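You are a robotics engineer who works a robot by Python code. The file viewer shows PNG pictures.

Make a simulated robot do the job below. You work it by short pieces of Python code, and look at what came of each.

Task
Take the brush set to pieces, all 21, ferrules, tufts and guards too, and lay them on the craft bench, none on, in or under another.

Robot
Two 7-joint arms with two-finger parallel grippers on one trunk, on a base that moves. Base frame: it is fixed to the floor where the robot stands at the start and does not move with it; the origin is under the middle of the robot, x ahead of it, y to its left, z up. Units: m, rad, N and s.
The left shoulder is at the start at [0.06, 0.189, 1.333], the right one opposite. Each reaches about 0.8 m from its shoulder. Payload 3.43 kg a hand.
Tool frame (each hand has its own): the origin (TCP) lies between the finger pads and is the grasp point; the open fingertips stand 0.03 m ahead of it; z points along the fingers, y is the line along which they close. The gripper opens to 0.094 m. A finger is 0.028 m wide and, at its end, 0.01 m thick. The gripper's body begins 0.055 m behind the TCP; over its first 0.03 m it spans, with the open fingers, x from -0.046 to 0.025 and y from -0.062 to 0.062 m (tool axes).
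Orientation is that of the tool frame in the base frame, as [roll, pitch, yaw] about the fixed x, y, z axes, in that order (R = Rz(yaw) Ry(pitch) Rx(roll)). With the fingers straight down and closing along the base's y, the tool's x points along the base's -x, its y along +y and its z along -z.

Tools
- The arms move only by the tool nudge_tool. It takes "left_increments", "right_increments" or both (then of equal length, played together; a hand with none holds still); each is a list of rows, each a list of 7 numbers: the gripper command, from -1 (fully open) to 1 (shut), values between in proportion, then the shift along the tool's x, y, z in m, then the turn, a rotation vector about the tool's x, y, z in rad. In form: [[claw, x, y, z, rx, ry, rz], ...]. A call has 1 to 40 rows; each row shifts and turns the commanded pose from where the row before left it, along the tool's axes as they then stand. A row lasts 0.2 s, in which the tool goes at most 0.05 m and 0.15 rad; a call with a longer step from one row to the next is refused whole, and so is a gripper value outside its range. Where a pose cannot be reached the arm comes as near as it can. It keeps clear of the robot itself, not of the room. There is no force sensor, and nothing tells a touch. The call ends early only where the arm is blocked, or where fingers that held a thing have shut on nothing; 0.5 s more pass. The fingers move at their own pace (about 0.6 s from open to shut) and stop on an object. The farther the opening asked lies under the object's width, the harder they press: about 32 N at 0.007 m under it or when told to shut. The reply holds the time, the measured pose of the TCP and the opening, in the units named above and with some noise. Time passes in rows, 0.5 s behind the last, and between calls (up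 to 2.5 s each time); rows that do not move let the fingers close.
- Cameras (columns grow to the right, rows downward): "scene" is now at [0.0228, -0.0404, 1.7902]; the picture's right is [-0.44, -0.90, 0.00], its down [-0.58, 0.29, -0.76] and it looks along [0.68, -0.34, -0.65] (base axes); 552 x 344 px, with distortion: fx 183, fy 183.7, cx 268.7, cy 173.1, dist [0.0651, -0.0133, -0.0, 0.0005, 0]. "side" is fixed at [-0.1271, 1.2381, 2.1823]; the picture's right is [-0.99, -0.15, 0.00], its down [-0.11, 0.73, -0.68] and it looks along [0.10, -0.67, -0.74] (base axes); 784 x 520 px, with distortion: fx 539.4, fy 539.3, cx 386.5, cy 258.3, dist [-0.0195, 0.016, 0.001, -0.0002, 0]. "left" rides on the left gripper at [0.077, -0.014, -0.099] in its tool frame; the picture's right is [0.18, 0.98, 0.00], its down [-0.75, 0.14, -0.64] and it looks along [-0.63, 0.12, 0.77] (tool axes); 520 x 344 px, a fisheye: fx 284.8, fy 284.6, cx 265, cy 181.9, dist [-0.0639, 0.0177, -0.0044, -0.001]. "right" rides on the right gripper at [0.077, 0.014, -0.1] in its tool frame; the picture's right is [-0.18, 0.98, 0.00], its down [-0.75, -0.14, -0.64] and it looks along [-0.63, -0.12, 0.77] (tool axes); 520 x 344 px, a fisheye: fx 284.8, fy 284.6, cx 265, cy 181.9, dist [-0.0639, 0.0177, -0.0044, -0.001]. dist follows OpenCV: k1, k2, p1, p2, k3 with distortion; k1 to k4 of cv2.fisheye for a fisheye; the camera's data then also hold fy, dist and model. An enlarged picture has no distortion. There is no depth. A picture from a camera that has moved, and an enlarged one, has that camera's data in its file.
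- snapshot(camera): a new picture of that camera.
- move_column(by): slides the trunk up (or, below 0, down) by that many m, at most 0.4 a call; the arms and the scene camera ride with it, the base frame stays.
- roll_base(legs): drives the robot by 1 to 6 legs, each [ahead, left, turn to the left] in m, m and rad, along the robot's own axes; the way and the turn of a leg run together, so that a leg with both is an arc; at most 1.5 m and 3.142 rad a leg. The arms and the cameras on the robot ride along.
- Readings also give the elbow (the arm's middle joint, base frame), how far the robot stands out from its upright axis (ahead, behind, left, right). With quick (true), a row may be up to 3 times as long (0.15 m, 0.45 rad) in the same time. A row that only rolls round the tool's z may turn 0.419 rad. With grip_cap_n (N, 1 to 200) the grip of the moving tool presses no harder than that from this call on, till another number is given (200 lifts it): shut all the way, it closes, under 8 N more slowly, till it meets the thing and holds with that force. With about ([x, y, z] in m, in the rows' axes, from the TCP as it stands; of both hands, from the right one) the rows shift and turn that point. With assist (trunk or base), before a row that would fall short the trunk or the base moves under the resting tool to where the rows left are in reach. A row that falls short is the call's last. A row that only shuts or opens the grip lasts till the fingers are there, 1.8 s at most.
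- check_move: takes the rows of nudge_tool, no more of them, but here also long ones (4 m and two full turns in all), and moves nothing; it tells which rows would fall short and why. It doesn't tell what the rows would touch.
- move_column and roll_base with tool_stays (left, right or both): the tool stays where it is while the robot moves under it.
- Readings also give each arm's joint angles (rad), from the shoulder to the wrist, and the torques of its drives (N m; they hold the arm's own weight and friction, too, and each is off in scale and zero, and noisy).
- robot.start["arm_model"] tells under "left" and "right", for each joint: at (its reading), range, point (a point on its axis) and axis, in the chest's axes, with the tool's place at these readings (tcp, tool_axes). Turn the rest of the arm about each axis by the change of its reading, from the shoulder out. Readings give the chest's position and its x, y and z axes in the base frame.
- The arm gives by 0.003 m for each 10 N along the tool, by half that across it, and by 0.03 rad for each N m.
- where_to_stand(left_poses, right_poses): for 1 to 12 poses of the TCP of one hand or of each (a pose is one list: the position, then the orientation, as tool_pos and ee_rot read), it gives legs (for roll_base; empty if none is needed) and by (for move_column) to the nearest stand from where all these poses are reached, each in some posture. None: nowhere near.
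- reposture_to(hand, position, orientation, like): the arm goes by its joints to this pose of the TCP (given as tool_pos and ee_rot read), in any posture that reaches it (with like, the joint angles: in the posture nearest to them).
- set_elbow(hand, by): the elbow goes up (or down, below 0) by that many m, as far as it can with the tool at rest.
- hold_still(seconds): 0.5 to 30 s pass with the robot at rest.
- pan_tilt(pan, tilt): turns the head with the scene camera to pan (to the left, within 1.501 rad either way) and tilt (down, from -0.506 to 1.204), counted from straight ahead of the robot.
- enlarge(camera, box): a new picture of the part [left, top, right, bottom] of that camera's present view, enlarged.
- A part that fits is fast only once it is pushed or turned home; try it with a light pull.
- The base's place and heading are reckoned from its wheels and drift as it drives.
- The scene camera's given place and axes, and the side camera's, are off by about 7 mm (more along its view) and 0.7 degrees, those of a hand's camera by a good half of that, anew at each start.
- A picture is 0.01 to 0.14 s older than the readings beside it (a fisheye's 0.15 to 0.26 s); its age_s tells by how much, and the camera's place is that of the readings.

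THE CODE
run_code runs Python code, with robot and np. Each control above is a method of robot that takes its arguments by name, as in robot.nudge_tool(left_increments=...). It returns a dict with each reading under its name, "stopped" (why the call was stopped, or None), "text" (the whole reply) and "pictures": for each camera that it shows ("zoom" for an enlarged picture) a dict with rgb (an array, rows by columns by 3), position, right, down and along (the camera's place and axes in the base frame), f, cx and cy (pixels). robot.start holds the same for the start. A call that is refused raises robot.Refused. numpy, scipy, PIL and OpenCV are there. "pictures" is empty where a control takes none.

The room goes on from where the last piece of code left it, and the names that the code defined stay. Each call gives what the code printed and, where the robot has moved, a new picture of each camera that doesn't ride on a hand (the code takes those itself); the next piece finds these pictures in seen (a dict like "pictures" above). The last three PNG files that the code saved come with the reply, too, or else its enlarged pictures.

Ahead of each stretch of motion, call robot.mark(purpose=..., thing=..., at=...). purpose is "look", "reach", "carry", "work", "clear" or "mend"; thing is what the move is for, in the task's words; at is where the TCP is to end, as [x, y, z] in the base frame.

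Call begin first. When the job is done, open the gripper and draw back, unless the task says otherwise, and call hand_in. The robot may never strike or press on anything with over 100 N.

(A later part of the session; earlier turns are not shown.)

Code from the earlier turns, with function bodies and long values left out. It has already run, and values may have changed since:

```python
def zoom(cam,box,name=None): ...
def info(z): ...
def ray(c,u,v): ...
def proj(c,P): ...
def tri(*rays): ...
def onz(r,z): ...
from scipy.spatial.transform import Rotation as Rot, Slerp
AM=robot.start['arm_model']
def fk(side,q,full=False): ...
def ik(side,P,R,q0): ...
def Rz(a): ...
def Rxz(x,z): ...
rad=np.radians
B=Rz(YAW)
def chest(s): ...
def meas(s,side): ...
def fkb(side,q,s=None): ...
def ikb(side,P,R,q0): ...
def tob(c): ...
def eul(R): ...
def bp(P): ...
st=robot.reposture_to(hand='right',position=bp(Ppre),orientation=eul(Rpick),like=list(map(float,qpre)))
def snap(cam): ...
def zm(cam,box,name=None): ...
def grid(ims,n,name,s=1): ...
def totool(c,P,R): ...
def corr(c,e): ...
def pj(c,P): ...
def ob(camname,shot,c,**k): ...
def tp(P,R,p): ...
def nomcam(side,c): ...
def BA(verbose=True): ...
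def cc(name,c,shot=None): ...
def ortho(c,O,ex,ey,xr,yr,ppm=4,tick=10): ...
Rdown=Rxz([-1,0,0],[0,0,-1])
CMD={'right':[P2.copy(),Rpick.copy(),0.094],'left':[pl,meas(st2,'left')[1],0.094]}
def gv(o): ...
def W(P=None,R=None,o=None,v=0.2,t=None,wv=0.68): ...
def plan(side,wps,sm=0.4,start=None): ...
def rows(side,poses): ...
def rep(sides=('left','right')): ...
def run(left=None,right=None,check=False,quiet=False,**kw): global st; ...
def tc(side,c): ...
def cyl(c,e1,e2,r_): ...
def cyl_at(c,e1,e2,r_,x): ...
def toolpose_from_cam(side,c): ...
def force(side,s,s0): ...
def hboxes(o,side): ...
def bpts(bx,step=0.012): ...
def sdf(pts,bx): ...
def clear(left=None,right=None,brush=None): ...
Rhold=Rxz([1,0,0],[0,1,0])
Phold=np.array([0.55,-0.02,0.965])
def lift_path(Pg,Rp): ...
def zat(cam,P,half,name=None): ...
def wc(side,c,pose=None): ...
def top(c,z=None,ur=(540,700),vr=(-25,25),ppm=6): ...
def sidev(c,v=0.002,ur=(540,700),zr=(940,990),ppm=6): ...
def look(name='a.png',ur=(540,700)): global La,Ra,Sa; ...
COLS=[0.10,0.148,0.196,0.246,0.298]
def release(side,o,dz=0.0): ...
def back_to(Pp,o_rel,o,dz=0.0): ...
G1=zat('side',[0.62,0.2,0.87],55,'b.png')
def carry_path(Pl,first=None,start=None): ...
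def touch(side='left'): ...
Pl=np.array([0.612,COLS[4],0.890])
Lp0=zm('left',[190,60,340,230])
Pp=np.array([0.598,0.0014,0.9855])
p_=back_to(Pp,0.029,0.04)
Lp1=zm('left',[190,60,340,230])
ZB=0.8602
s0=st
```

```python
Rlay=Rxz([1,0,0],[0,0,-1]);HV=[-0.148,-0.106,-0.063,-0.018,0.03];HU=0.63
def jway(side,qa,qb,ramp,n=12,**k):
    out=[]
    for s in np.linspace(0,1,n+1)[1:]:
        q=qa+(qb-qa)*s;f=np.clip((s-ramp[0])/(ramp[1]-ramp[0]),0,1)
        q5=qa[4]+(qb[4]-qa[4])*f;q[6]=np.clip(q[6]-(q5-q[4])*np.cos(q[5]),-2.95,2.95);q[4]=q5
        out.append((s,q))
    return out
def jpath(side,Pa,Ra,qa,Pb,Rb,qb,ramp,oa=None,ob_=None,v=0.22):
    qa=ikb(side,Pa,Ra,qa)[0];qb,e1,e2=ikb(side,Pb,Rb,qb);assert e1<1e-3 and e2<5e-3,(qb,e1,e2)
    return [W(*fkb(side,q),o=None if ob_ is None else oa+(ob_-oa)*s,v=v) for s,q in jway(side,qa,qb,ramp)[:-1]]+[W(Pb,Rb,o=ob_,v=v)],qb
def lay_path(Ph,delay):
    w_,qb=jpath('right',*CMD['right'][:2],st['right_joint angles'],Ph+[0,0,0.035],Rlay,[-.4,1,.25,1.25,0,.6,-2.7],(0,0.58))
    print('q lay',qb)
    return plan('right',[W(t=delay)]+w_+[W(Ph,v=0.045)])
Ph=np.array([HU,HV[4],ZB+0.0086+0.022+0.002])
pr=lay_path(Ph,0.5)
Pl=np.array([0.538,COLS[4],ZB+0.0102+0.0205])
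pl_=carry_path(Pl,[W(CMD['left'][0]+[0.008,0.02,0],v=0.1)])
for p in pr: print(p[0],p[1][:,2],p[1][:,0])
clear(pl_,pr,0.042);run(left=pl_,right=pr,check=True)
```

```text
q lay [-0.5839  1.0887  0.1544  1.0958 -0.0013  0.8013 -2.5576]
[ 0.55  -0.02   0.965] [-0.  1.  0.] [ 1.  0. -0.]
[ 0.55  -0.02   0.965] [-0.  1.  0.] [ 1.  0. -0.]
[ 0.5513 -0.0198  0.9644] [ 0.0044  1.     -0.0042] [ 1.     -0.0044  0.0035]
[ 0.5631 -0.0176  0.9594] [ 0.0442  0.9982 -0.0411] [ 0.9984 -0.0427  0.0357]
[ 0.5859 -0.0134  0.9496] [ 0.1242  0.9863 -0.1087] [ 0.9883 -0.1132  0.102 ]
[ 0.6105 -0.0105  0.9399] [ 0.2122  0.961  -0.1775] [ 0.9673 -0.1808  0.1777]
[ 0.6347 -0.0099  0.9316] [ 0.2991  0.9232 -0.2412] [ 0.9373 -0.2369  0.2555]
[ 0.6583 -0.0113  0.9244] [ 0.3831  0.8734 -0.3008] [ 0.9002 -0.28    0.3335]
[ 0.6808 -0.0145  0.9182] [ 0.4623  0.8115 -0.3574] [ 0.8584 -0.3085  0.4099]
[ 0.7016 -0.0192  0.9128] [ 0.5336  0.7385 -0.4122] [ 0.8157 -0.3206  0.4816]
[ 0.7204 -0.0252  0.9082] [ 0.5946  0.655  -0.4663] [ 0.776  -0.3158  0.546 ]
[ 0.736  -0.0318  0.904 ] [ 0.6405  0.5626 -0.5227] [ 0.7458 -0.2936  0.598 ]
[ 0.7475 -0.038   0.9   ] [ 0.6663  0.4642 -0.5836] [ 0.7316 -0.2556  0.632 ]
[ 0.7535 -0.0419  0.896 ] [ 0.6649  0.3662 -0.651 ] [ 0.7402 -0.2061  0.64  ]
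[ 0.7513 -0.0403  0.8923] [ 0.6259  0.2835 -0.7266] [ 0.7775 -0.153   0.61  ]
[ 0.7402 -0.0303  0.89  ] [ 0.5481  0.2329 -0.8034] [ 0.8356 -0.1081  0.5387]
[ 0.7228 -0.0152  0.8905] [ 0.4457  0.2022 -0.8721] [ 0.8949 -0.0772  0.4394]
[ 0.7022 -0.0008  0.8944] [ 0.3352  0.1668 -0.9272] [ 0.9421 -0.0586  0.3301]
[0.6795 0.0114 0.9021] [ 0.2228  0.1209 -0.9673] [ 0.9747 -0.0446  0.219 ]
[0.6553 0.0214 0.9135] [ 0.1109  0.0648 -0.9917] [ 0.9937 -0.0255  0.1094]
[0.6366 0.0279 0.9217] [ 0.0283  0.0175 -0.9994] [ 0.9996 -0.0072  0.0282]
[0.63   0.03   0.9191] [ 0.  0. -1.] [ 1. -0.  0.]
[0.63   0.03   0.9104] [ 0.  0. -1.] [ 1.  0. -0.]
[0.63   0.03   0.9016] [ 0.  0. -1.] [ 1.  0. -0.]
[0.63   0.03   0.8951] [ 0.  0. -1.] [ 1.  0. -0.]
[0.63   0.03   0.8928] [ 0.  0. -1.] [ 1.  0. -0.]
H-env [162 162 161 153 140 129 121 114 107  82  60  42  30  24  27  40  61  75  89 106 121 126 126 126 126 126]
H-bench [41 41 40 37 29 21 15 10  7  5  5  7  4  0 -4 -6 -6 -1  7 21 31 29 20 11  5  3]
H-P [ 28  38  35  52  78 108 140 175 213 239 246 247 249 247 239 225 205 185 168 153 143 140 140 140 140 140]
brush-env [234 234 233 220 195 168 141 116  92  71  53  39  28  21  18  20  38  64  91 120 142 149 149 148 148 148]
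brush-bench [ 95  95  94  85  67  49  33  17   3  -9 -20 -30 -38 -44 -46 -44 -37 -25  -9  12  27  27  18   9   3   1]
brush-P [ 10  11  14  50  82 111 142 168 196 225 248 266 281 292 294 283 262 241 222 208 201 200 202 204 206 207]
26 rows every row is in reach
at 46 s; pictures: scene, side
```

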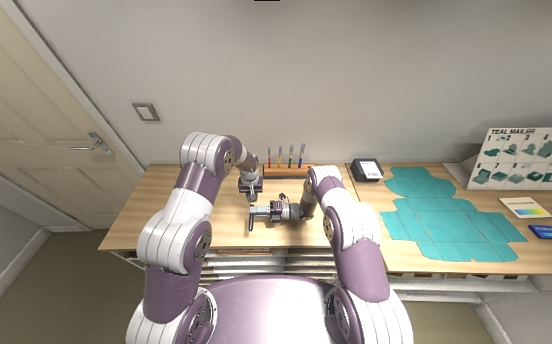

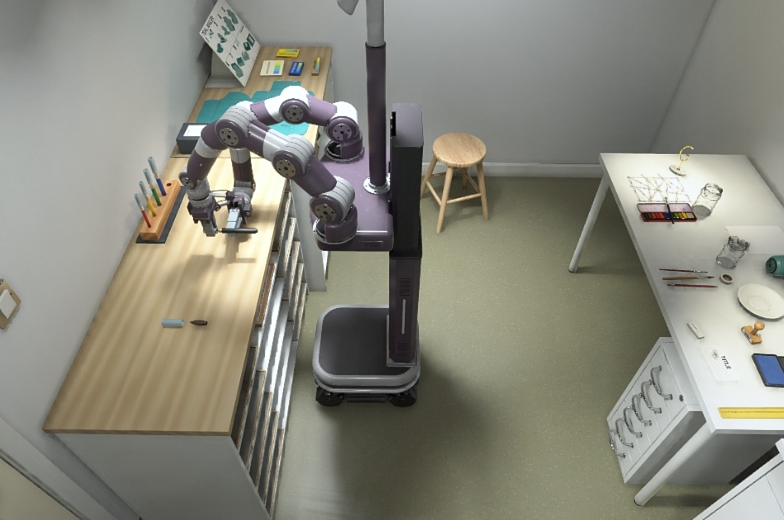

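```python
c0,Rc=chest(st);SH=B.T@(c0+Rc@np.array(AM['right']['point'][1]));print(SH)
def inplane(P,tau,twist=None):
    az=np.arctan2(P[1]-SH[1],P[0]-SH[0]);ax=np.array([-np.sin(az),np.cos(az),0])
    R0=Rlay if twist is None else Rz(az-twist)@Rlay
    return Rot.from_rotvec(-ax*tau).as_matrix()@R0
def trace(side,poses,q=None):
    q=np.array(st[side+'_joint angles'] if q is None else q)
    for p in poses:
        q,e1,e2=ikb(side,p[0],p[1],q);print(p[0],np.round(q,2),round(e1,4),round(e2,3))
    return q
def lay_path(Ph,delay):
    P0=CMD['right'][0];A=P0+(Ph-P0)*0.6;A[2]=0.975;Bq=P0+(Ph-P0)*0.85;Bq[2]=0.955
    return plan('right',[W(t=delay),W(A,inplane(A,rad(40))),W(Bq,inplane(Bq,rad(20))),W(Ph+[0,0,0.03],Rlay),W(Ph,v=0.045)])
pr=lay_path(Ph,0.5)
trace('right',pr)
clear(pl_,pr,0.042);run(left=pl_,right=pr,check=True)
```

```text
[ 0.1953 -0.2567  1.2047]
[ 0.55  -0.02   0.965] [-0.09  1.11  0.51  1.44 -1.48 -1.56 -1.49] 0.0 0.0
[ 0.55  -0.02   0.965] [-0.09  1.11  0.51  1.44 -1.48 -1.56 -1.49] 0.0 0.0
[ 0.5503 -0.0198  0.9651] [-0.09  1.11  0.51  1.44 -1.48 -1.56 -1.49] 0.0 0.0
[ 0.5526 -0.0184  0.9655] [-0.1   1.06  0.52  1.48 -1.46 -1.5  -1.51] 0.0 0.0
[ 0.5572 -0.0155  0.9665] [-0.11  0.98  0.53  1.54 -1.4  -1.39 -1.56] 0.0 0.0
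[ 0.5621 -0.0124  0.9675] [-0.14  0.89  0.54  1.61 -1.33 -1.27 -1.61] 0.0 0.0
[ 0.567  -0.0094  0.9685] [-0.18  0.81  0.55  1.67 -1.24 -1.15 -1.66] 0.0 0.0
[ 0.572  -0.0063  0.9696] [-0.23  0.74  0.56  1.72 -1.13 -1.02 -1.72] 0.0 0.0
[ 0.5769 -0.0032  0.9706] [-0.29  0.67  0.57  1.75 -1.01 -0.9  -1.79] 0.0 0.0
[ 0.5818 -0.0001  0.9716] [-0.35  0.62  0.58  1.77 -0.86 -0.77 -1.87] 0.0 0.0
[0.5867 0.003  0.9727] [-0.42  0.57  0.59  1.77 -0.69 -0.64 -1.99] 0.0 0.0
[0.5917 0.006  0.9737] [-0.49  0.53  0.61  1.75 -0.45 -0.52 -2.17] 0.0 0.0
[0.5969 0.0093 0.9736] [-0.56  0.52  0.6   1.71 -0.18 -0.4  -2.39] 0.0 0.0
[0.6035 0.0134 0.9694] [-0.58  0.56  0.55  1.65 -0.01 -0.23 -2.54] 0.0 0.0
[0.6109 0.0181 0.9621] [-0.58  0.65  0.45  1.58  0.03 -0.01 -2.59] 0.0 0.0
[0.6176 0.0223 0.9532] [-0.58  0.74  0.38  1.46 -0.    0.21 -2.55] 0.0 0.0
[0.6228 0.0255 0.9421] [-0.58  0.86  0.31  1.33 -0.    0.43 -2.56] 0.0 0.0
[0.6271 0.0282 0.9301] [-0.58  0.99  0.23  1.19 -0.    0.65 -2.56] 0.0 0.0
[0.6296 0.0297 0.9195] [-0.58  1.09  0.18  1.09 -0.    0.77 -2.56] 0.0 0.0
[0.63   0.03   0.9104] [-0.58  1.12  0.18  1.06 -0.    0.78 -2.56] 0.0 0.0
[0.63   0.03   0.9016] [-0.58  1.14  0.18  1.05 -0.    0.77 -2.56] 0.0 0.0
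[0.63   0.03   0.8951] [-0.58  1.16  0.18  1.04 -0.    0.77 -2.56] 0.0 0.0
[0.63   0.03   0.8928] [-0.58  1.16  0.18  1.03 -0.    0.76 -2.56] 0.0 0.0
H-env [162 162 162 164 170 179 188 189 192 194 197 201 203 192 173 156 142 132 127 126 126 126 126]
H-bench [41 41 41 45 51 58 65 72 75 75 75 76 76 72 65 57 48 38 29 20 11  5  3]
H-P [ 28  38  36  51  68  96 125 150 175 193 198 196 185 176 167 160 153 146 141 140 140 140 140]
brush-env [234 234 234 232 227 222 216 211 206 201 197 194 190 182 173 164 157 152 149 149 148 148 148]
brush-bench [95 95 94 91 85 79 72 66 60 54 49 45 42 40 39 37 35 32 26 18  9  3  1]
brush-P [ 10  11  14  51  73 100 128 152 174 191 197 198 199 200 200 200 200 200 200 202 204 206 207]
23 rows every row is in reach
at 46 s; pictures: scene, side
```

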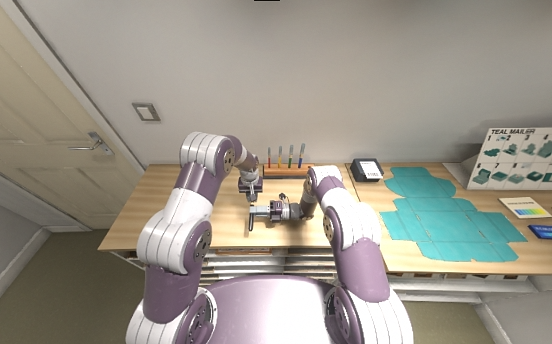

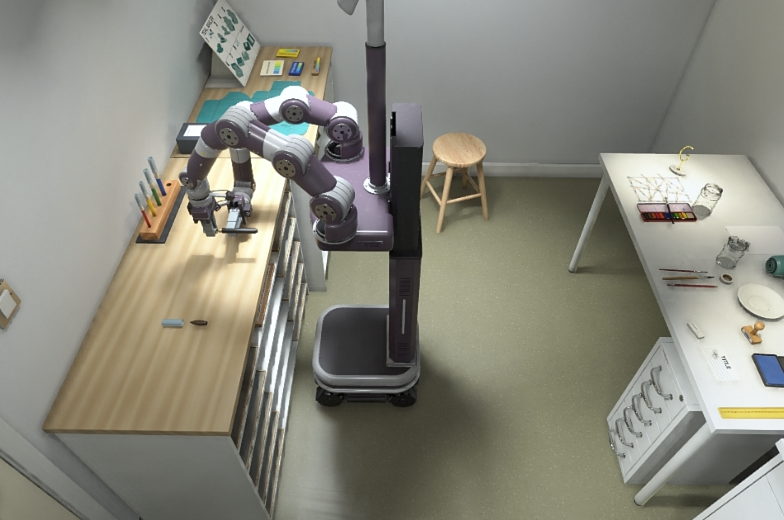

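```python
robot.mark(purpose='carry',thing='ferrule and handle of the black brush',at=bp(Ph))
run(left=pl_,right=pr);s0=st
Lp0=zm('left',[190,60,340,230]);Rp0=zm('right',[180,60,330,230]);grid([Lp0,Rp0],2,'a.png')
Sp0=zat('scene',Ph+[-0.01,0,-0.02],20,'b.png')
```

```text
left t 51.2 cmd [0.538  0.298  0.8909] err mm [2.  1.3 0.8] rot [-0.006  0.001  0.001] open 0.0194 q [0.478, 0.754, 0.443, 1.628, 0.014, 0.316, -0.49] tq [0.36, -13.57, -7.16, -2.39, 0.09, 0.0, -0.05]
  right t 51.2 cmd [0.63   0.03   0.8928] err mm [0.8 1.7 0.6] rot [ 0.004 -0.    -0.   ] open 0.0165 q [-0.583, 1.127, 0.241, 1.0, 0.003, 0.768, -2.56] tq [-0.19, -18.2, -10.52, -3.55, 0.04, -0.05, -0.02]
at 51 s; pictures: scene, side, a.png, b.png
```

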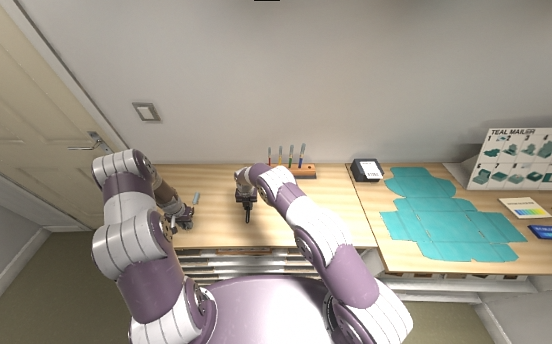

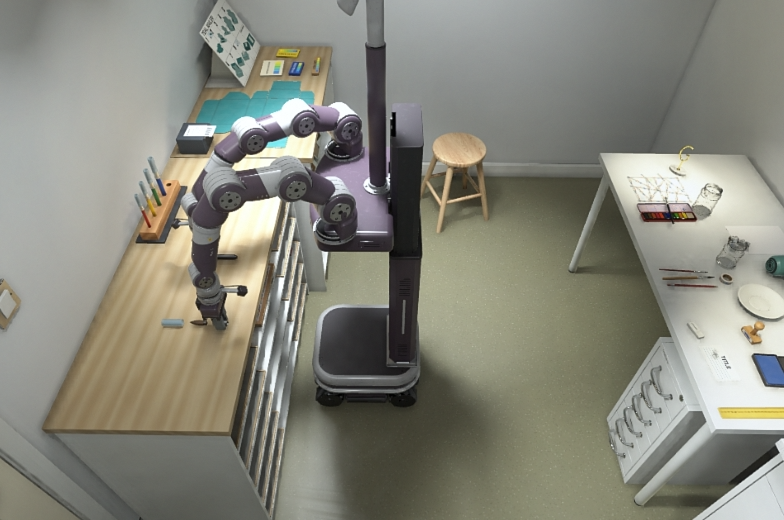

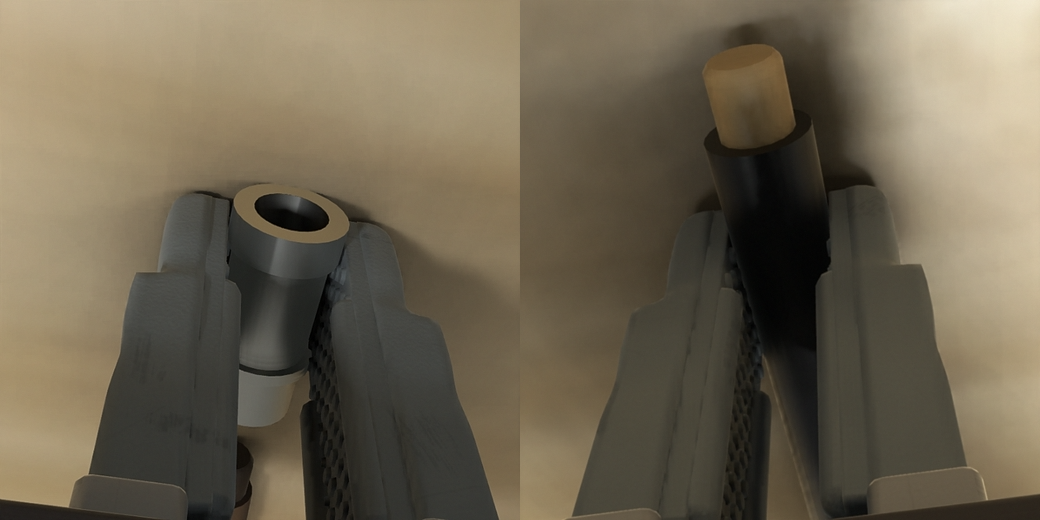

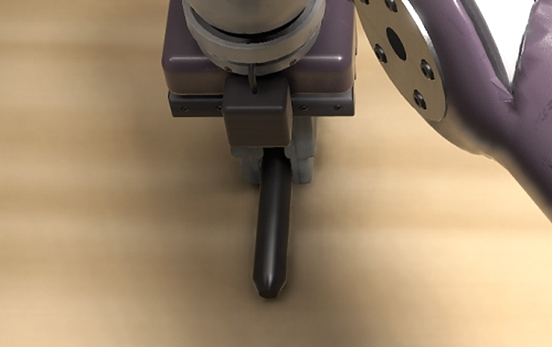

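```python
run(right=[[Ph-[0,0,0.0023],Rlay,0]]);print(force('right',st,s0))
Rp1=zm('right',[180,60,330,230]);grid([Rp0,Rp1],2,'a.png')
RH=np.array([4.9,5.8,6.7,7.65,8.6])*1e-3   # handle radii
DEP=[0.0048,0.0053,0.006,0.007,0.008]
PYAW=[30,27,24,22,22]
def pick_pose(i):
    R=Rz(rad(PYAW[i]))@Rxz([0,0,1],[1,0,0]);b_=np.array([0.8608-0.0002*i,-0.0760-0.0559*i,0.955])
    return b_-(0.03-DEP[i])*R[:,2],R
def to_pick(i,start):
    Pg,R=pick_pose(i);P0=start[0];pre=Pg-0.04*R[:,2]
    tw0=np.arctan2(P0[1]-SH[1],P0[0]-SH[0])
    A=P0+(pre-P0)*0.2;A[2]=0.955;Bq=P0+(pre-P0)*0.5;Bq[2]=0.972
    return plan('right',[W(P0+[0,0,0.028],v=0.1),W(A,inplane(A,rad(24),0.6*tw0+0.4*0.26)),W(Bq,inplane(Bq,rad(52),0.26),o=0.036),W(pre+[0,0,0.003],R,o=0.036),W(Pg,v=0.08)],start=start)
rr=release('right',0.03);pr=to_pick(3,rr[-1])
trace('right',pr);clear(None,pr);run(right=rr+pr,check=True)
```

```text
right t 51.7 cmd [0.63   0.03   0.8905] err mm [0.3 1.1 0.4] rot [ 0.004  0.002 -0.   ] open 0.0165 q [-0.583, 1.134, 0.241, 0.997, 0.005, 0.768, -2.562] tq [-0.18, -17.33, -10.75, -3.83, 0.02, -0.06, 0.04]
[ 0.5  0.3 -0.8]
[0.63   0.03   0.8952] [-0.58  1.12  0.24  1.01  0.    0.77 -2.56] 0.0 0.0
[0.6307 0.0288 0.9082] [-0.58  1.08  0.25  1.04 -0.    0.77 -2.56] 0.0 0.0
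[0.6358 0.0199 0.9232] [-0.56  0.99  0.29  1.12 -0.01  0.67 -2.57] 0.0 0.0
[0.6456 0.003  0.9351] [-0.53  0.87  0.35  1.24 -0.03  0.49 -2.59] 0.0 0.0
[ 0.6563 -0.0154  0.9462] [-0.48  0.77  0.42  1.34 -0.04  0.29 -2.62] 0.0 0.0
[ 0.6679 -0.0356  0.9549] [-0.44  0.69  0.49  1.41 -0.11  0.1  -2.59] 0.0 0.0
[ 0.6808 -0.0579  0.9604] [-0.39  0.69  0.45  1.54  0.18 -0.11 -2.93] 0.0 0.0
[ 0.6941 -0.081   0.9648] [-0.35  0.67  0.5   1.57  0.08 -0.3  -2.88] 0.0 0.0
[ 0.7076 -0.1042  0.9689] [-0.29  0.66  0.55  1.59  0.02 -0.49 -2.87] 0.0 0.0
[ 0.7217 -0.1286  0.9703] [-0.22  0.69  0.59  1.57 -0.06 -0.66 -2.88] 0.0 0.0
[ 0.7366 -0.1544  0.9686] [-0.14  0.74  0.62  1.53 -0.16 -0.82 -2.9 ] 0.0 0.0
[ 0.7517 -0.1806  0.9662] [-0.05  0.81  0.63  1.46 -0.27 -0.96 -2.92] 0.0 0.0
[ 0.7668 -0.2067  0.9637] [ 0.03  0.9   0.63  1.37 -0.38 -1.08 -2.94] 0.0 0.0
[ 0.7819 -0.2328  0.9612] [ 0.11  1.02  0.61  1.25 -0.49 -1.18 -2.95] 0.0 0.0
[ 0.7968 -0.255   0.959 ] [ 0.18  1.14  0.56  1.12 -0.58 -1.25 -2.94] 0.0 0.0
[ 0.8112 -0.2625  0.9573] [ 0.19  1.23  0.51  1.02 -0.61 -1.25 -2.92] 0.0 0.0
[ 0.8252 -0.2578  0.9561] [ 0.18  1.27  0.47  0.97 -0.61 -1.21 -2.9 ] 0.0 0.0
[ 0.8354 -0.2537  0.9553] [ 0.17  1.31  0.44  0.93 -0.6  -1.18 -2.88] 0.0 0.0
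[ 0.8389 -0.2523  0.955 ] [ 0.16  1.32  0.43  0.91 -0.6  -1.17 -2.88] 0.0 0.0
H-env [126 126 121 115 114 118 119 111 102  90  75  59  43  27  18  14   3   4   3]
H-bench [ 5 18 31 41 50 58 63 68 73 76 77 76 66 55 47 42 41 40 40]
H-P [140 141 153 173 195 216 240 263 287 314 345 376 409 442 470 482 482 481 481]
21 rows right hand would fall short: row 12, 13, 14, 15, 16, 17, 18 (row 12: joint 3, 5 at its end (1 is at the shoulder); short by 0.026 m and 0.122 rad; another posture of the arm reaches the last pose; with assist the robot looks for a place from which the rows are in reach)
at 52 s; pictures: scene, side, a.png
```

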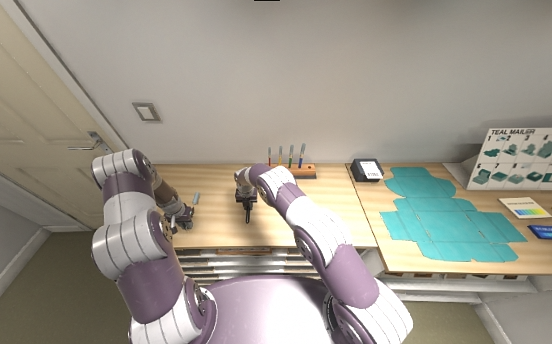

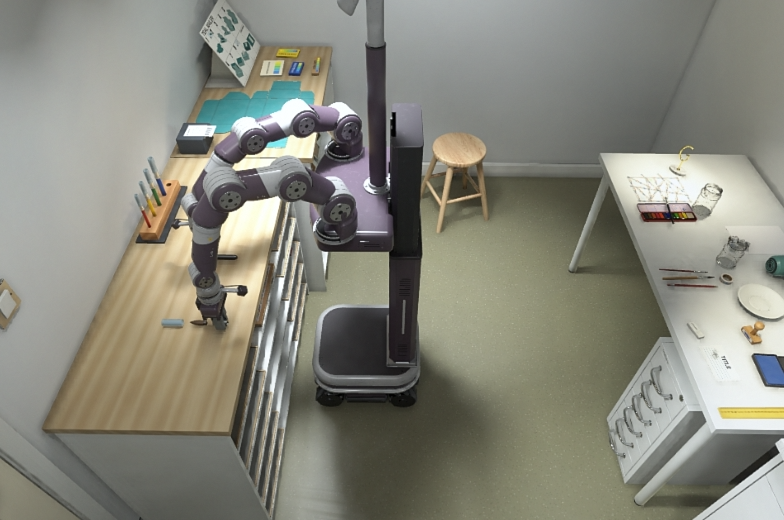

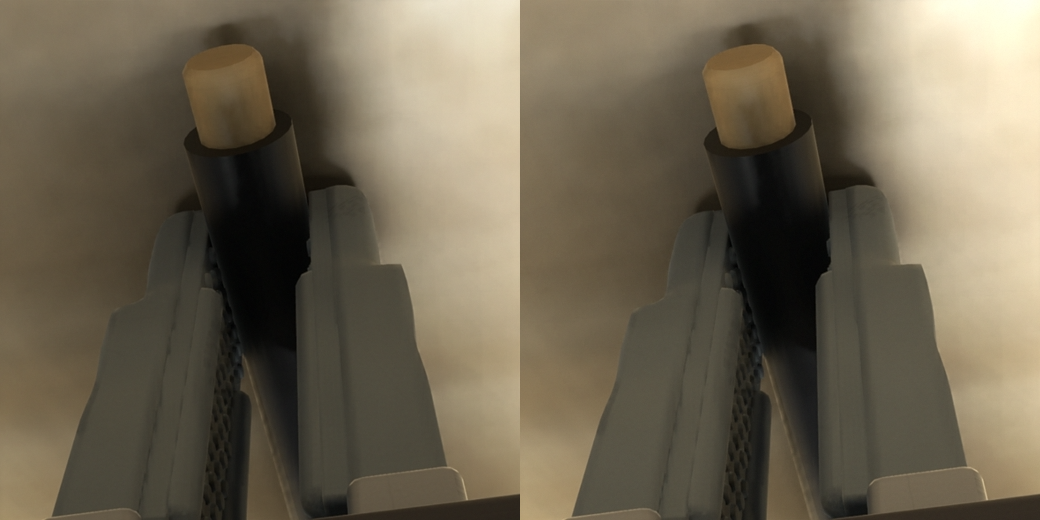

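```python
run(right=[[Ph-[0,0,0.0036],Rlay,0]]);print(force('right',st,s0))
def flatten(poses,lo=rad(3),hi=rad(44),fade=rad(10)):
    c0,Rc=chest(st);up=B.T@Rc@(-np.array(AM['right']['axis'][0]));sh=B.T@(c0+Rc@np.array(AM['right']['point'][1]))
    out=[]
    for P,R,o in poses:
        z_=R[:,2];tau=np.arccos(np.clip(-z_[2],-1,1));n=np.cross(up,P-sh);n/=np.linalg.norm(n)
        k=np.clip(min(tau/lo,1-(tau-hi)/fade),0,1)
        z1=z_-k*n*(n@z_);z1/=np.linalg.norm(z1)
        out.append([P,Rot.from_rotvec(np.cross(z_,z1)).as_matrix()@R,o])
    return out
def to_pick(i,start):
    Pg,R=pick_pose(i);P0=start[0];pre=Pg-0.055*R[:,2]
    tw0=max(np.arctan2(P0[1]-SH[1],P0[0]-SH[0]),0.3)
    A=P0+(pre-P0)*0.2;A[2]=0.955;Bq=P0+(pre-P0)*0.55;Bq[2]=0.972
    return flatten(plan('right',[W(P0+[0,0,0.028],v=0.1),W(A,inplane(A,rad(24),0.6*tw0+0.4*0.3)),W(Bq,inplane(Bq,rad(54),0.3),o=0.036),W(pre+[0,0,0.003],R,o=0.036),W(Pg,v=0.09)],start=start))
PYAW=[33,30,27,24,22]
rr=release('right',0.03);pr=to_pick(3,rr[-1]);INRACK=[0,1,2]
trace('right',pr);clear(None,pr);run(right=rr+pr,check=True)
```

```text
right t 51.9 cmd [0.63   0.03   0.8892] err mm [0.3 1.1 1.6] rot [ 0.004  0.002 -0.   ] open 0.0165 q [-0.583, 1.134, 0.239, 0.995, 0.007, 0.77, -2.564] tq [-0.14, -16.41, -10.0, -3.35, 0.12, -0.03, 0.01]
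[ 0.3  0.3 -2.6]
[0.63   0.03   0.8938] [-0.58  1.12  0.24  1.    0.    0.77 -2.56] 0.0 0.0
[0.6306 0.0288 0.9069] [-0.58  1.08  0.25  1.03 -0.    0.77 -2.56] 0.0 0.0
[0.6353 0.0198 0.922 ] [-0.56  0.99  0.29  1.12 -0.    0.67 -2.58] 0.0 0.0
[0.6443 0.0025 0.9342] [-0.52  0.87  0.36  1.24 -0.    0.48 -2.61] 0.0 0.0
[ 0.6542 -0.0164  0.9457] [-0.48  0.77  0.42  1.35 -0.    0.28 -2.65] 0.0 0.0
[ 0.6652 -0.0377  0.9546] [-0.43  0.69  0.49  1.43 -0.    0.09 -2.69] 0.0 0.0
[ 0.6779 -0.0621  0.9599] [-0.38  0.64  0.54  1.49  0.   -0.1  -2.73] 0.0 0.0
[ 0.6912 -0.0876  0.964 ] [-0.33  0.61  0.6   1.52  0.   -0.29 -2.77] 0.0 0.0
[ 0.7045 -0.1131  0.968 ] [-0.27  0.6   0.65  1.54  0.01 -0.47 -2.82] 0.0 0.0
[ 0.7175 -0.1382  0.9703] [-0.21  0.62  0.69  1.52 -0.03 -0.64 -2.84] 0.0 0.0
[ 0.7302 -0.1625  0.9695] [-0.13  0.66  0.73  1.49 -0.14 -0.8  -2.85] 0.0 0.0
[ 0.7426 -0.1863  0.9671] [-0.05  0.73  0.75  1.43 -0.26 -0.94 -2.87] 0.0 0.0
[ 0.755  -0.2102  0.9646] [ 0.04  0.82  0.75  1.34 -0.38 -1.06 -2.9 ] 0.0 0.0
[ 0.7674 -0.2341  0.9622] [ 0.12  0.92  0.73  1.24 -0.5  -1.16 -2.92] 0.0 0.0
[ 0.7799 -0.2572  0.9598] [ 0.2   1.04  0.69  1.11 -0.62 -1.24 -2.92] 0.0 0.0
[ 0.7935 -0.2691  0.958 ] [ 0.23  1.15  0.63  1.   -0.68 -1.27 -2.91] 0.0 0.0
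[ 0.8086 -0.2667  0.9568] [ 0.22  1.21  0.58  0.94 -0.68 -1.24 -2.89] 0.0 0.0
[ 0.824  -0.2598  0.9559] [ 0.2   1.26  0.54  0.88 -0.67 -1.2  -2.86] 0.0 0.0
[ 0.8353 -0.2548  0.9552] [ 0.18  1.3   0.5   0.84 -0.66 -1.17 -2.84] 0.0 0.0
[ 0.8392 -0.2531  0.955 ] [ 0.18  1.31  0.49  0.83 -0.66 -1.15 -2.83] 0.0 0.0
H-env [126 126 121 115 115 120 121 113 105  94  83  69  56  45  37  35  34  26  19  17]
H-bench [ 4 16 30 40 49 57 62 66 71 75 77 75 68 57 49 43 42 41 40 40]
H-P [140 141 153 174 195 218 243 269 294 319 347 377 407 439 468 485 487 485 484 484]
22 rows every row is in reach
at 52 s; pictures: scene, side
```

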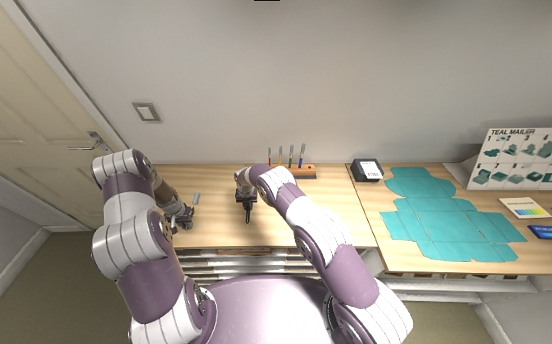

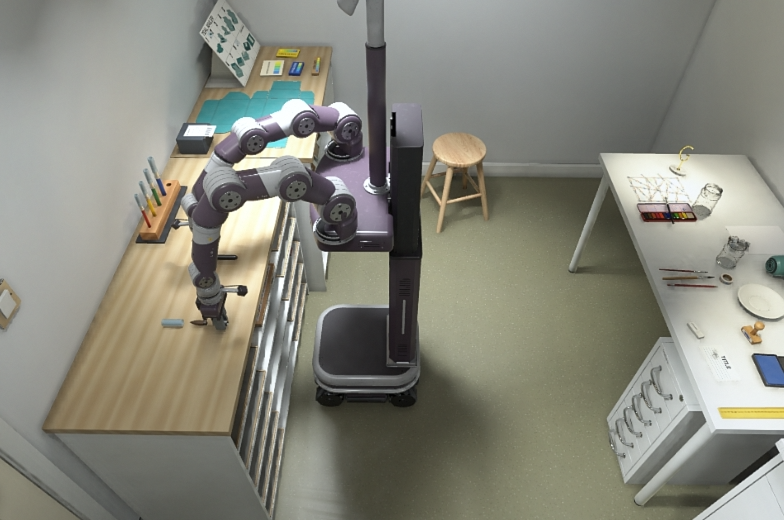

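```python
PWAIT=np.array([0.62,0.12,1.03])
def next_brush(i,oL,oR,dzR=0.0):
    global Rq
    rr=release('right',oR,dzR);rl=release('left',oL)
    pr=to_pick(i,rr[-1]);P0=rl[-1][0]
    pl_=plan('left',[W(P0+[0,0,0.035],v=0.1),W(PWAIT,o=0.042,v=0.1,t=2.0)],start=rl[-1])
    clear(pl_,pr)
    t_=robot.check_move(right_increments=rows('right',rr+pr))['text'];assert 'every row' in t_,t_
    robot.mark(purpose='clear',thing='ferrule and handle of the %s brush'%NAMES[i+1],at=bp(rr[-1][0]))
    run(left=rl,right=rr)
    grid([zm('left',[190,60,340,230]),zm('right',[180,60,330,230])],2,'b.png')
    robot.mark(purpose='reach',thing='%s brush'%NAMES[i],at=bp(pr[-1][0]))
    run(left=pl_,right=pr)
    return pick_look(i)
def pick_look(i):
    Rq=zm('right',[150,0,370,230]);Rq2=zm('right',[215,130,325,240])
    a_=ortho(tc('right',Rq),[0,0,0.03-DEP[i]],[1,0,0],[0,1,0],(-60,80),(-25,25),7)
    b_=ortho(tc('right',Rq2),[-0.0475,0,0],[0,0,1],[0,1,0],(-10,60),(-15,15),14,5)
    grid([a_,b_],1,'a.png');zat('side',CMD['right'][0]+[0,0,0.01],36,'c.png')
    return Rq,Rq2
NAMES=['red','yellow','green','blue','black']
Rq,Rq2=next_brush(3,0.033,0.03,0.0012)
```

```text
H-env [126 126 121 115 115 120 121 113 105  94  83  69  56  45  37  35  34  26  19  17]
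H-bench [ 5 18 31 41 50 57 62 66 71 75 77 75 68 57 49 43 42 41 40 40]
H-P [140 141 147 156 163 170 180 190 201 213 227 240 253 271 297 314 315 313 312 312]
  left t 52.8 cmd [0.538  0.298  0.8909] err mm [1.7 1.2 1. ] rot [-0.007  0.001  0.   ] open 0.0332 q [0.478, 0.754, 0.443, 1.628, 0.016, 0.318, -0.492] tq [0.05, -13.15, -7.23, -2.57, 0.01, -0.02, -0.03]
  right t 52.8 cmd [0.63   0.03   0.8904] err mm [0.9 0.4 0.2] rot [ 0.002  0.003 -0.002] open 0.0295 q [-0.583, 1.138, 0.239, 0.993, 0.005, 0.771, -2.562] tq [-0.38, -17.98, -10.43, -3.52, -0.03, -0.05, 0.03]
  left t 58.5 cmd [0.62 0.12 1.03] err mm [ 1.7 -0.2  1.9] rot [ 0.001  0.005 -0.001] open 0.0423 q [0.0, 0.604, 0.161, 1.684, 0.0, 0.695, 0.0] tq [0.23, -12.57, -7.67, -4.33, 0.02, 0.02, -0.04]
  right t 58.5 cmd [ 0.8392 -0.2531  0.955 ] err mm [-0.1  1.1 -0.7] rot [ 0.004  0.003 -0.001] open 0.0358 q [0.169, 1.211, 0.963, 0.258, -0.721, -1.0, -2.693] tq [-0.47, -16.93, -9.69, -4.39, 0.5, -1.14, -0.02]
at 59 s; pictures: scene, side, b.png, a.png, c.png
```

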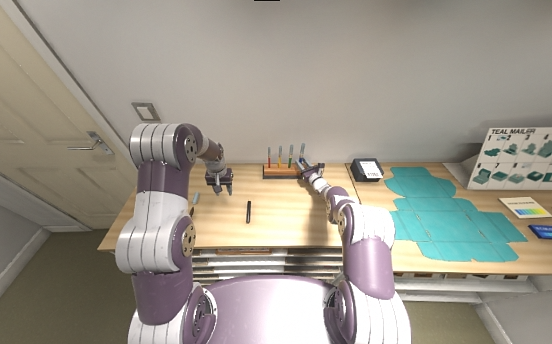

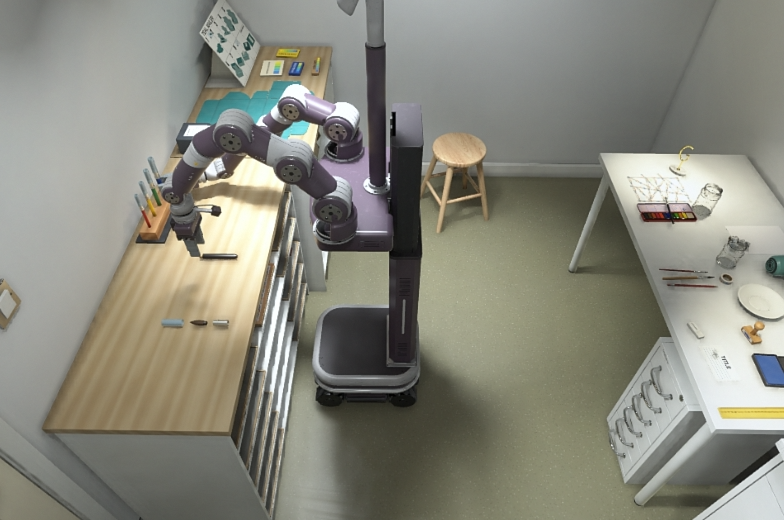

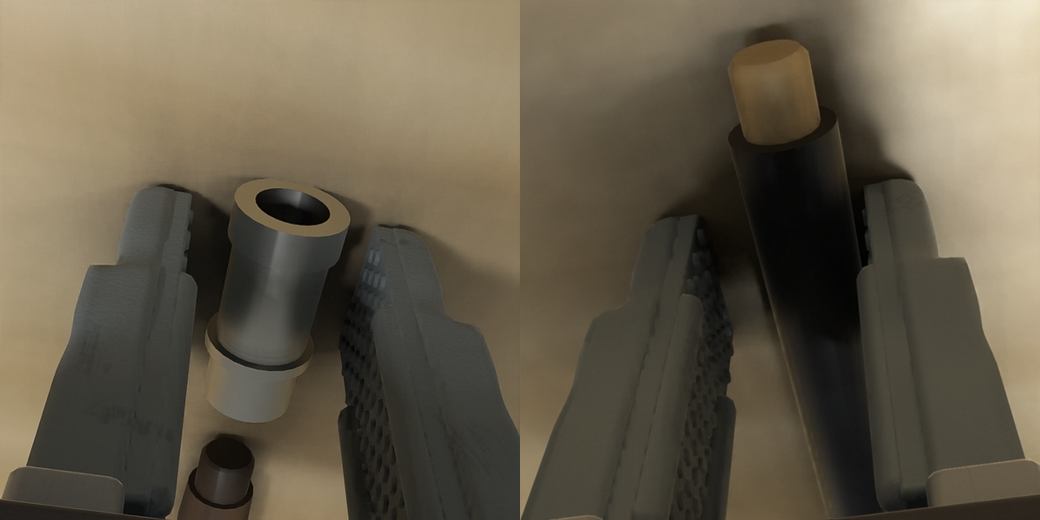

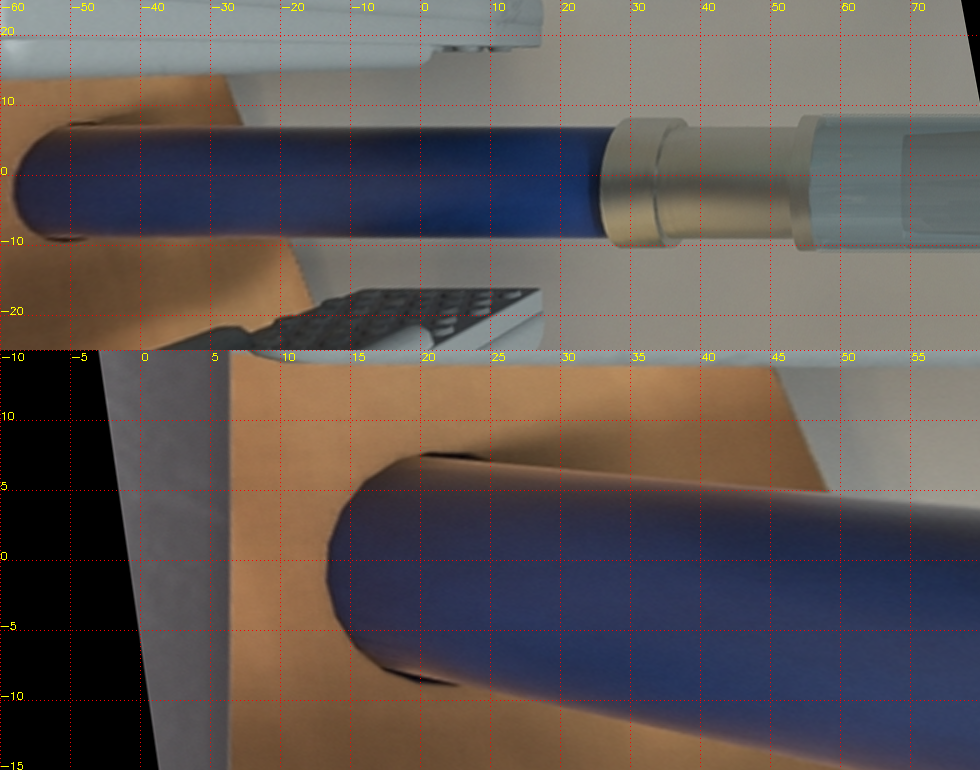

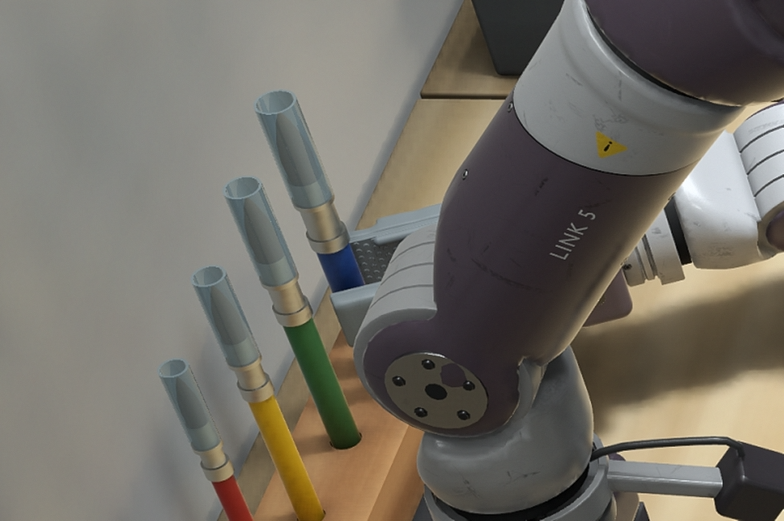

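```python
def bench_view(name='b.png'):
    a_=zat('scene',[0.63,0.07,0.86],42);c_=cc('scene',a_)
    b_=zat('side',[0.63,0.10,0.86],72)
    k=dict(O=[0,0,0.868],ex=[0,-1,0],ey=[1,0,0],xr=(-360,220),yr=(470,760),ppm=1.7,tick=50)
    grid([ortho(c_,**k),ortho(cc('side',b_),**k)],1,name);return a_,b_
GU=[0.626,0.631,0.635,0.640,0.645]
def take_brush(i,dy=0,dz=0):
    Pg,R,_=CMD['right'];Pg=Pg+dy*R[:,1]+dz*R[:,2]
    run(right=[[Pg,R,0.028],[Pg,R,0.0]])
    assert abs(st['right_opening']-2*RH[i])<0.002
    Rm=Slerp([0,1],Rot.from_matrix([R,Rhold]))(0.16).as_matrix()
    pr=plan('right',[W(Pg+[0,0,0.008],v=0.025),W(Pg+[0,0,0.055],v=0.08),W(Pg+[-0.07,0.008,0.06],Rm,v=0.2),W(Phold,Rhold,v=0.2)])
    pl_=plan('left',[W(t=len(pr)*0.2-1.3),W([GU[i],-0.02+0.03-DEP[i],1.026],Rdown,o=0.04,v=0.09)])
    clear(pl_,pr,0.095+0.007*i)
    t_=robot.check_move(right_increments=rows('right',pr))['text'];assert 'every row' in t_,t_
    robot.mark(purpose='carry',thing='%s brush'%NAMES[i],at=bp(Phold))
    run(left=pl_,right=pr);look()
bv0=bench_view()
take_brush(3,-0.001)
```

```text
right t 59.5 cmd [ 0.8388 -0.2521  0.955 ] err mm [0.1 0.9 0.8] rot [-0.    -0.001  0.   ] open 0.0143 q [0.169, 1.211, 0.965, 0.257, -0.719, -1.002, -2.7] tq [-0.13, -16.54, -8.64, -3.84, 0.34, -1.04, 0.01]
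H-env [ 19  20  24  25  25  23  35  56  65  78  97 117 136 139 139 143 152 158 157 160 162 162 162 162]
H-bench [41 45 54 68 83 93 96 96 93 88 83 78 73 68 63 58 54 49 45 42 41 41 41 41]
H-P [310 309 306 302 299 294 288 283 273 257 235 214 196 179 162 142 115  84  59  54  58  59  60  61]
brush-env [-22 -23 -24 -10   5  15  19  48  53  52  52  58  70  81  95 110 126 145 157 164 168 168 168 168]
brush-bench [11 15 24 38 53 62 65 65 63 61 60 60 62 64 68 72 77 83 89 93 95 95 95 95]
brush-P [343 342 341 340 340 337 327 311 288 264 242 220 199 180 163 144 117  86  52  27  22  22  22  23]
  left t 64.6 cmd [0.64  0.003 1.026] err mm [0.6 1.  1.5] rot [ 0.001 -0.001  0.   ] open 0.0392 q [-0.257, 0.709, 0.129, 1.531, 0.0, 0.77, 0.257] tq [-0.41, -13.46, -8.24, -4.74, 0.11, -0.06, -0.06]
  right t 64.6 cmd [ 0.55  -0.02   0.965] err mm [ 0.5 -0.2  0.1] rot [-0.     0.001 -0.001] open 0.0143 q [-0.093, 0.817, 1.152, 0.901, -1.482, -1.546, -1.302] tq [-0.32, -13.19, -7.73, -1.97, 0.37, -1.25, -0.02]
at 65 s; pictures: scene, side, b.png, c.png, a.png
```

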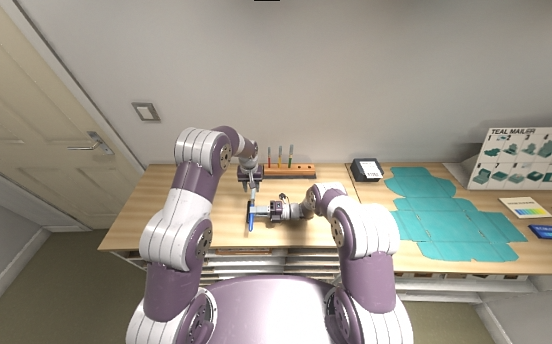

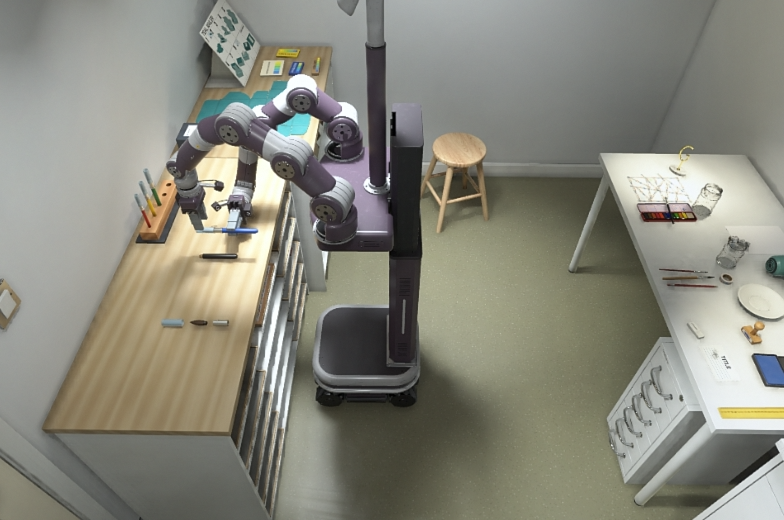

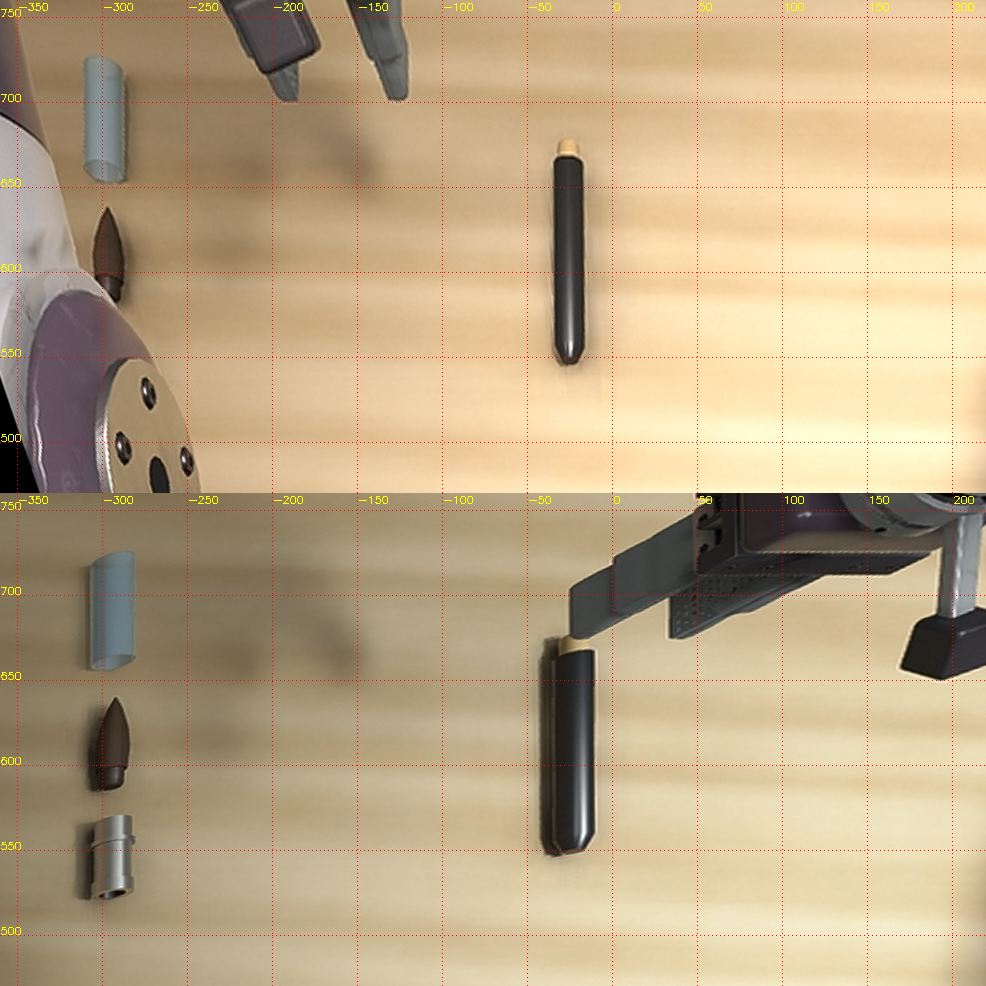

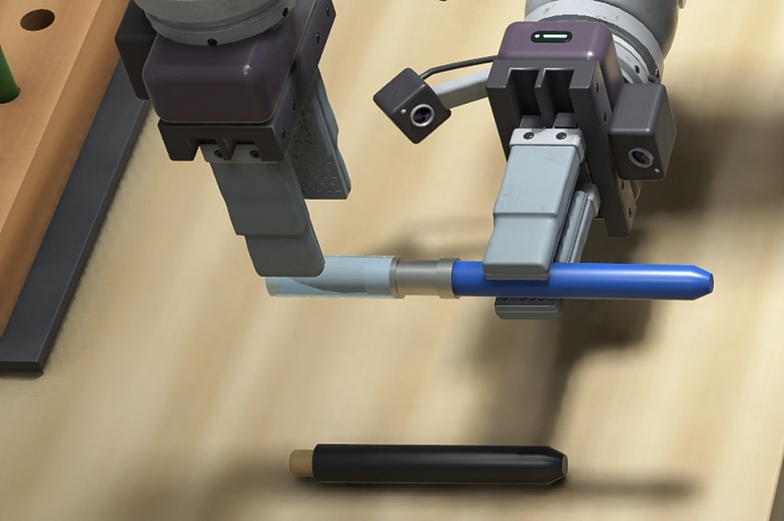

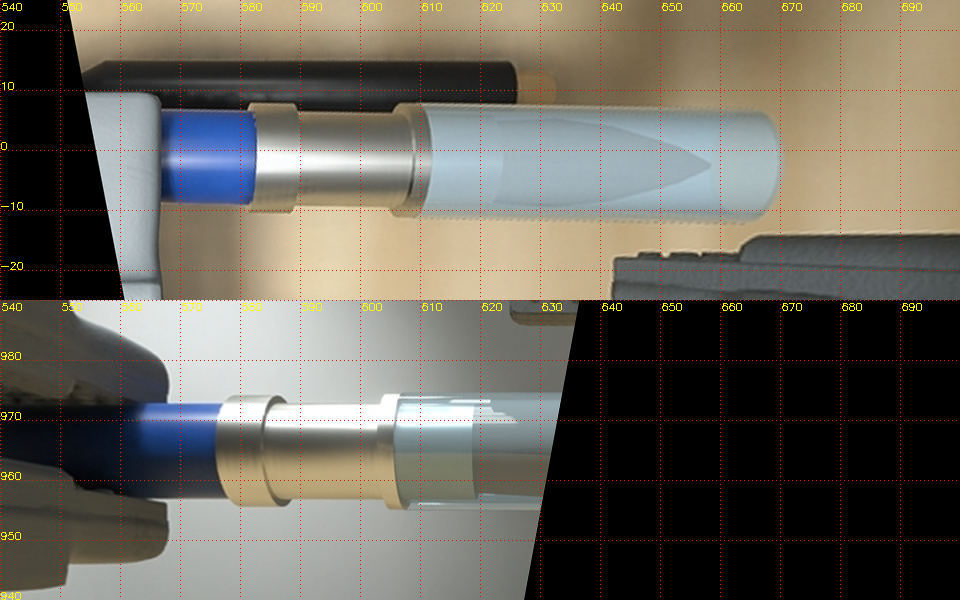

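```python
RG=np.array([6.7,7.6,8.6,9.5,10.5])*1e-3;RT=np.array([4.6,5.5,6.4,7.3,8.2])*1e-3;RF=RG-0.0003
FL=[0.5993,0.602,0.6047,0.6075,0.6103]  # top of the ferrule's flange
FT=[f+0.0127 for f in FL];TIP=[0.638,0.645,0.652,0.659,0.666]
ZL=0.8602
def grip_z(r_): return 0.965+0.03-max(r_-0.001,0.0045)
def lay_z(r_): return max(grip_z(r_)-(0.965-ZL-r_),ZL+0.0305)
def held_look(): 
    global Lp0
    Lp0=zm('left',[190,60,340,230])
def do_guard(i,v,dv=0):
    Pp=np.array([GU[i],v,grip_z(RG[i])]);th='guard of the %s brush'%NAMES[i]
    robot.mark(purpose='reach',thing=th,at=bp(Pp))
    run(left=plan('left',[W(Pp+[0,0,0.022],o=2*RG[i]+0.018,v=0.08),W(Pp,v=0.08)])+[[Pp,Rdown,0.0]])
    assert abs(st['left_opening']-2*RG[i])<0.002
    L_=TIP[i]-FL[i]+0.007
    robot.mark(purpose='work',thing=th,at=bp(Pp+[L_,0,0]))
    run(left=plan('left',[W(Pp+[0.008,0,0],v=0.025),W(Pp+[L_,dv,0],v=0.08)]))
    Ra=zm('right',[150,0,370,230]);La=zm('left',[150,0,380,240]);grid([top(wc('left',La),ur=(560,720)),sidev(wc('right',Ra),ur=(560,720))],1,'a.png')
def lay_and_next(i,kind,r_,u,Pn,on,nxt):
    th='%s of the %s brush'%(kind,NAMES[i]);Pl=np.array([u,COLS[i],lay_z(r_)])
    robot.mark(purpose='carry',thing=th,at=bp(Pl))
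    run(left=carry_path(Pl,[W(CMD['left'][0]+[0.004,0.025,0],v=0.12)]));held_look()
    assert abs(st['left_opening']-2*r_)<0.002
    p_=back_to(Pn,2*r_+0.012,on)
    robot.mark(purpose='clear',thing=th,at=bp(Pl))
    run(left=p_[:2]);grid([Lp0,zm('left',[190,60,340,230])],2,'b.png')
    robot.mark(purpose='reach',thing='%s of the %s brush'%(nxt,NAMES[i]),at=bp(Pn))
    run(left=p_[2:]);look()
do_guard(3,-0.0021,-0.0008)
```

```text
left t 66.9 cmd [ 0.64   -0.0021  0.9865] err mm [1.1 0.3 0.9] rot [-0.002 -0.001 -0.01 ] open 0.0184 q [-0.267, 0.782, 0.162, 1.504, 0.0, 0.691, 0.26] tq [0.21, -14.4, -8.51, -4.22, 0.37, -0.09, 0.08]
  left t 68.6 cmd [ 0.6985 -0.0029  0.9865] err mm [0.8 0.7 1.5] rot [-0.002  0.001 -0.003] open 0.0181 q [-0.239, 0.981, 0.065, 1.216, 0.0, 0.878, 0.236] tq [-0.01, -16.42, -8.8, -4.53, -0.01, -0.04, -0.01]
at 69 s; pictures: scene, side, a.png
```

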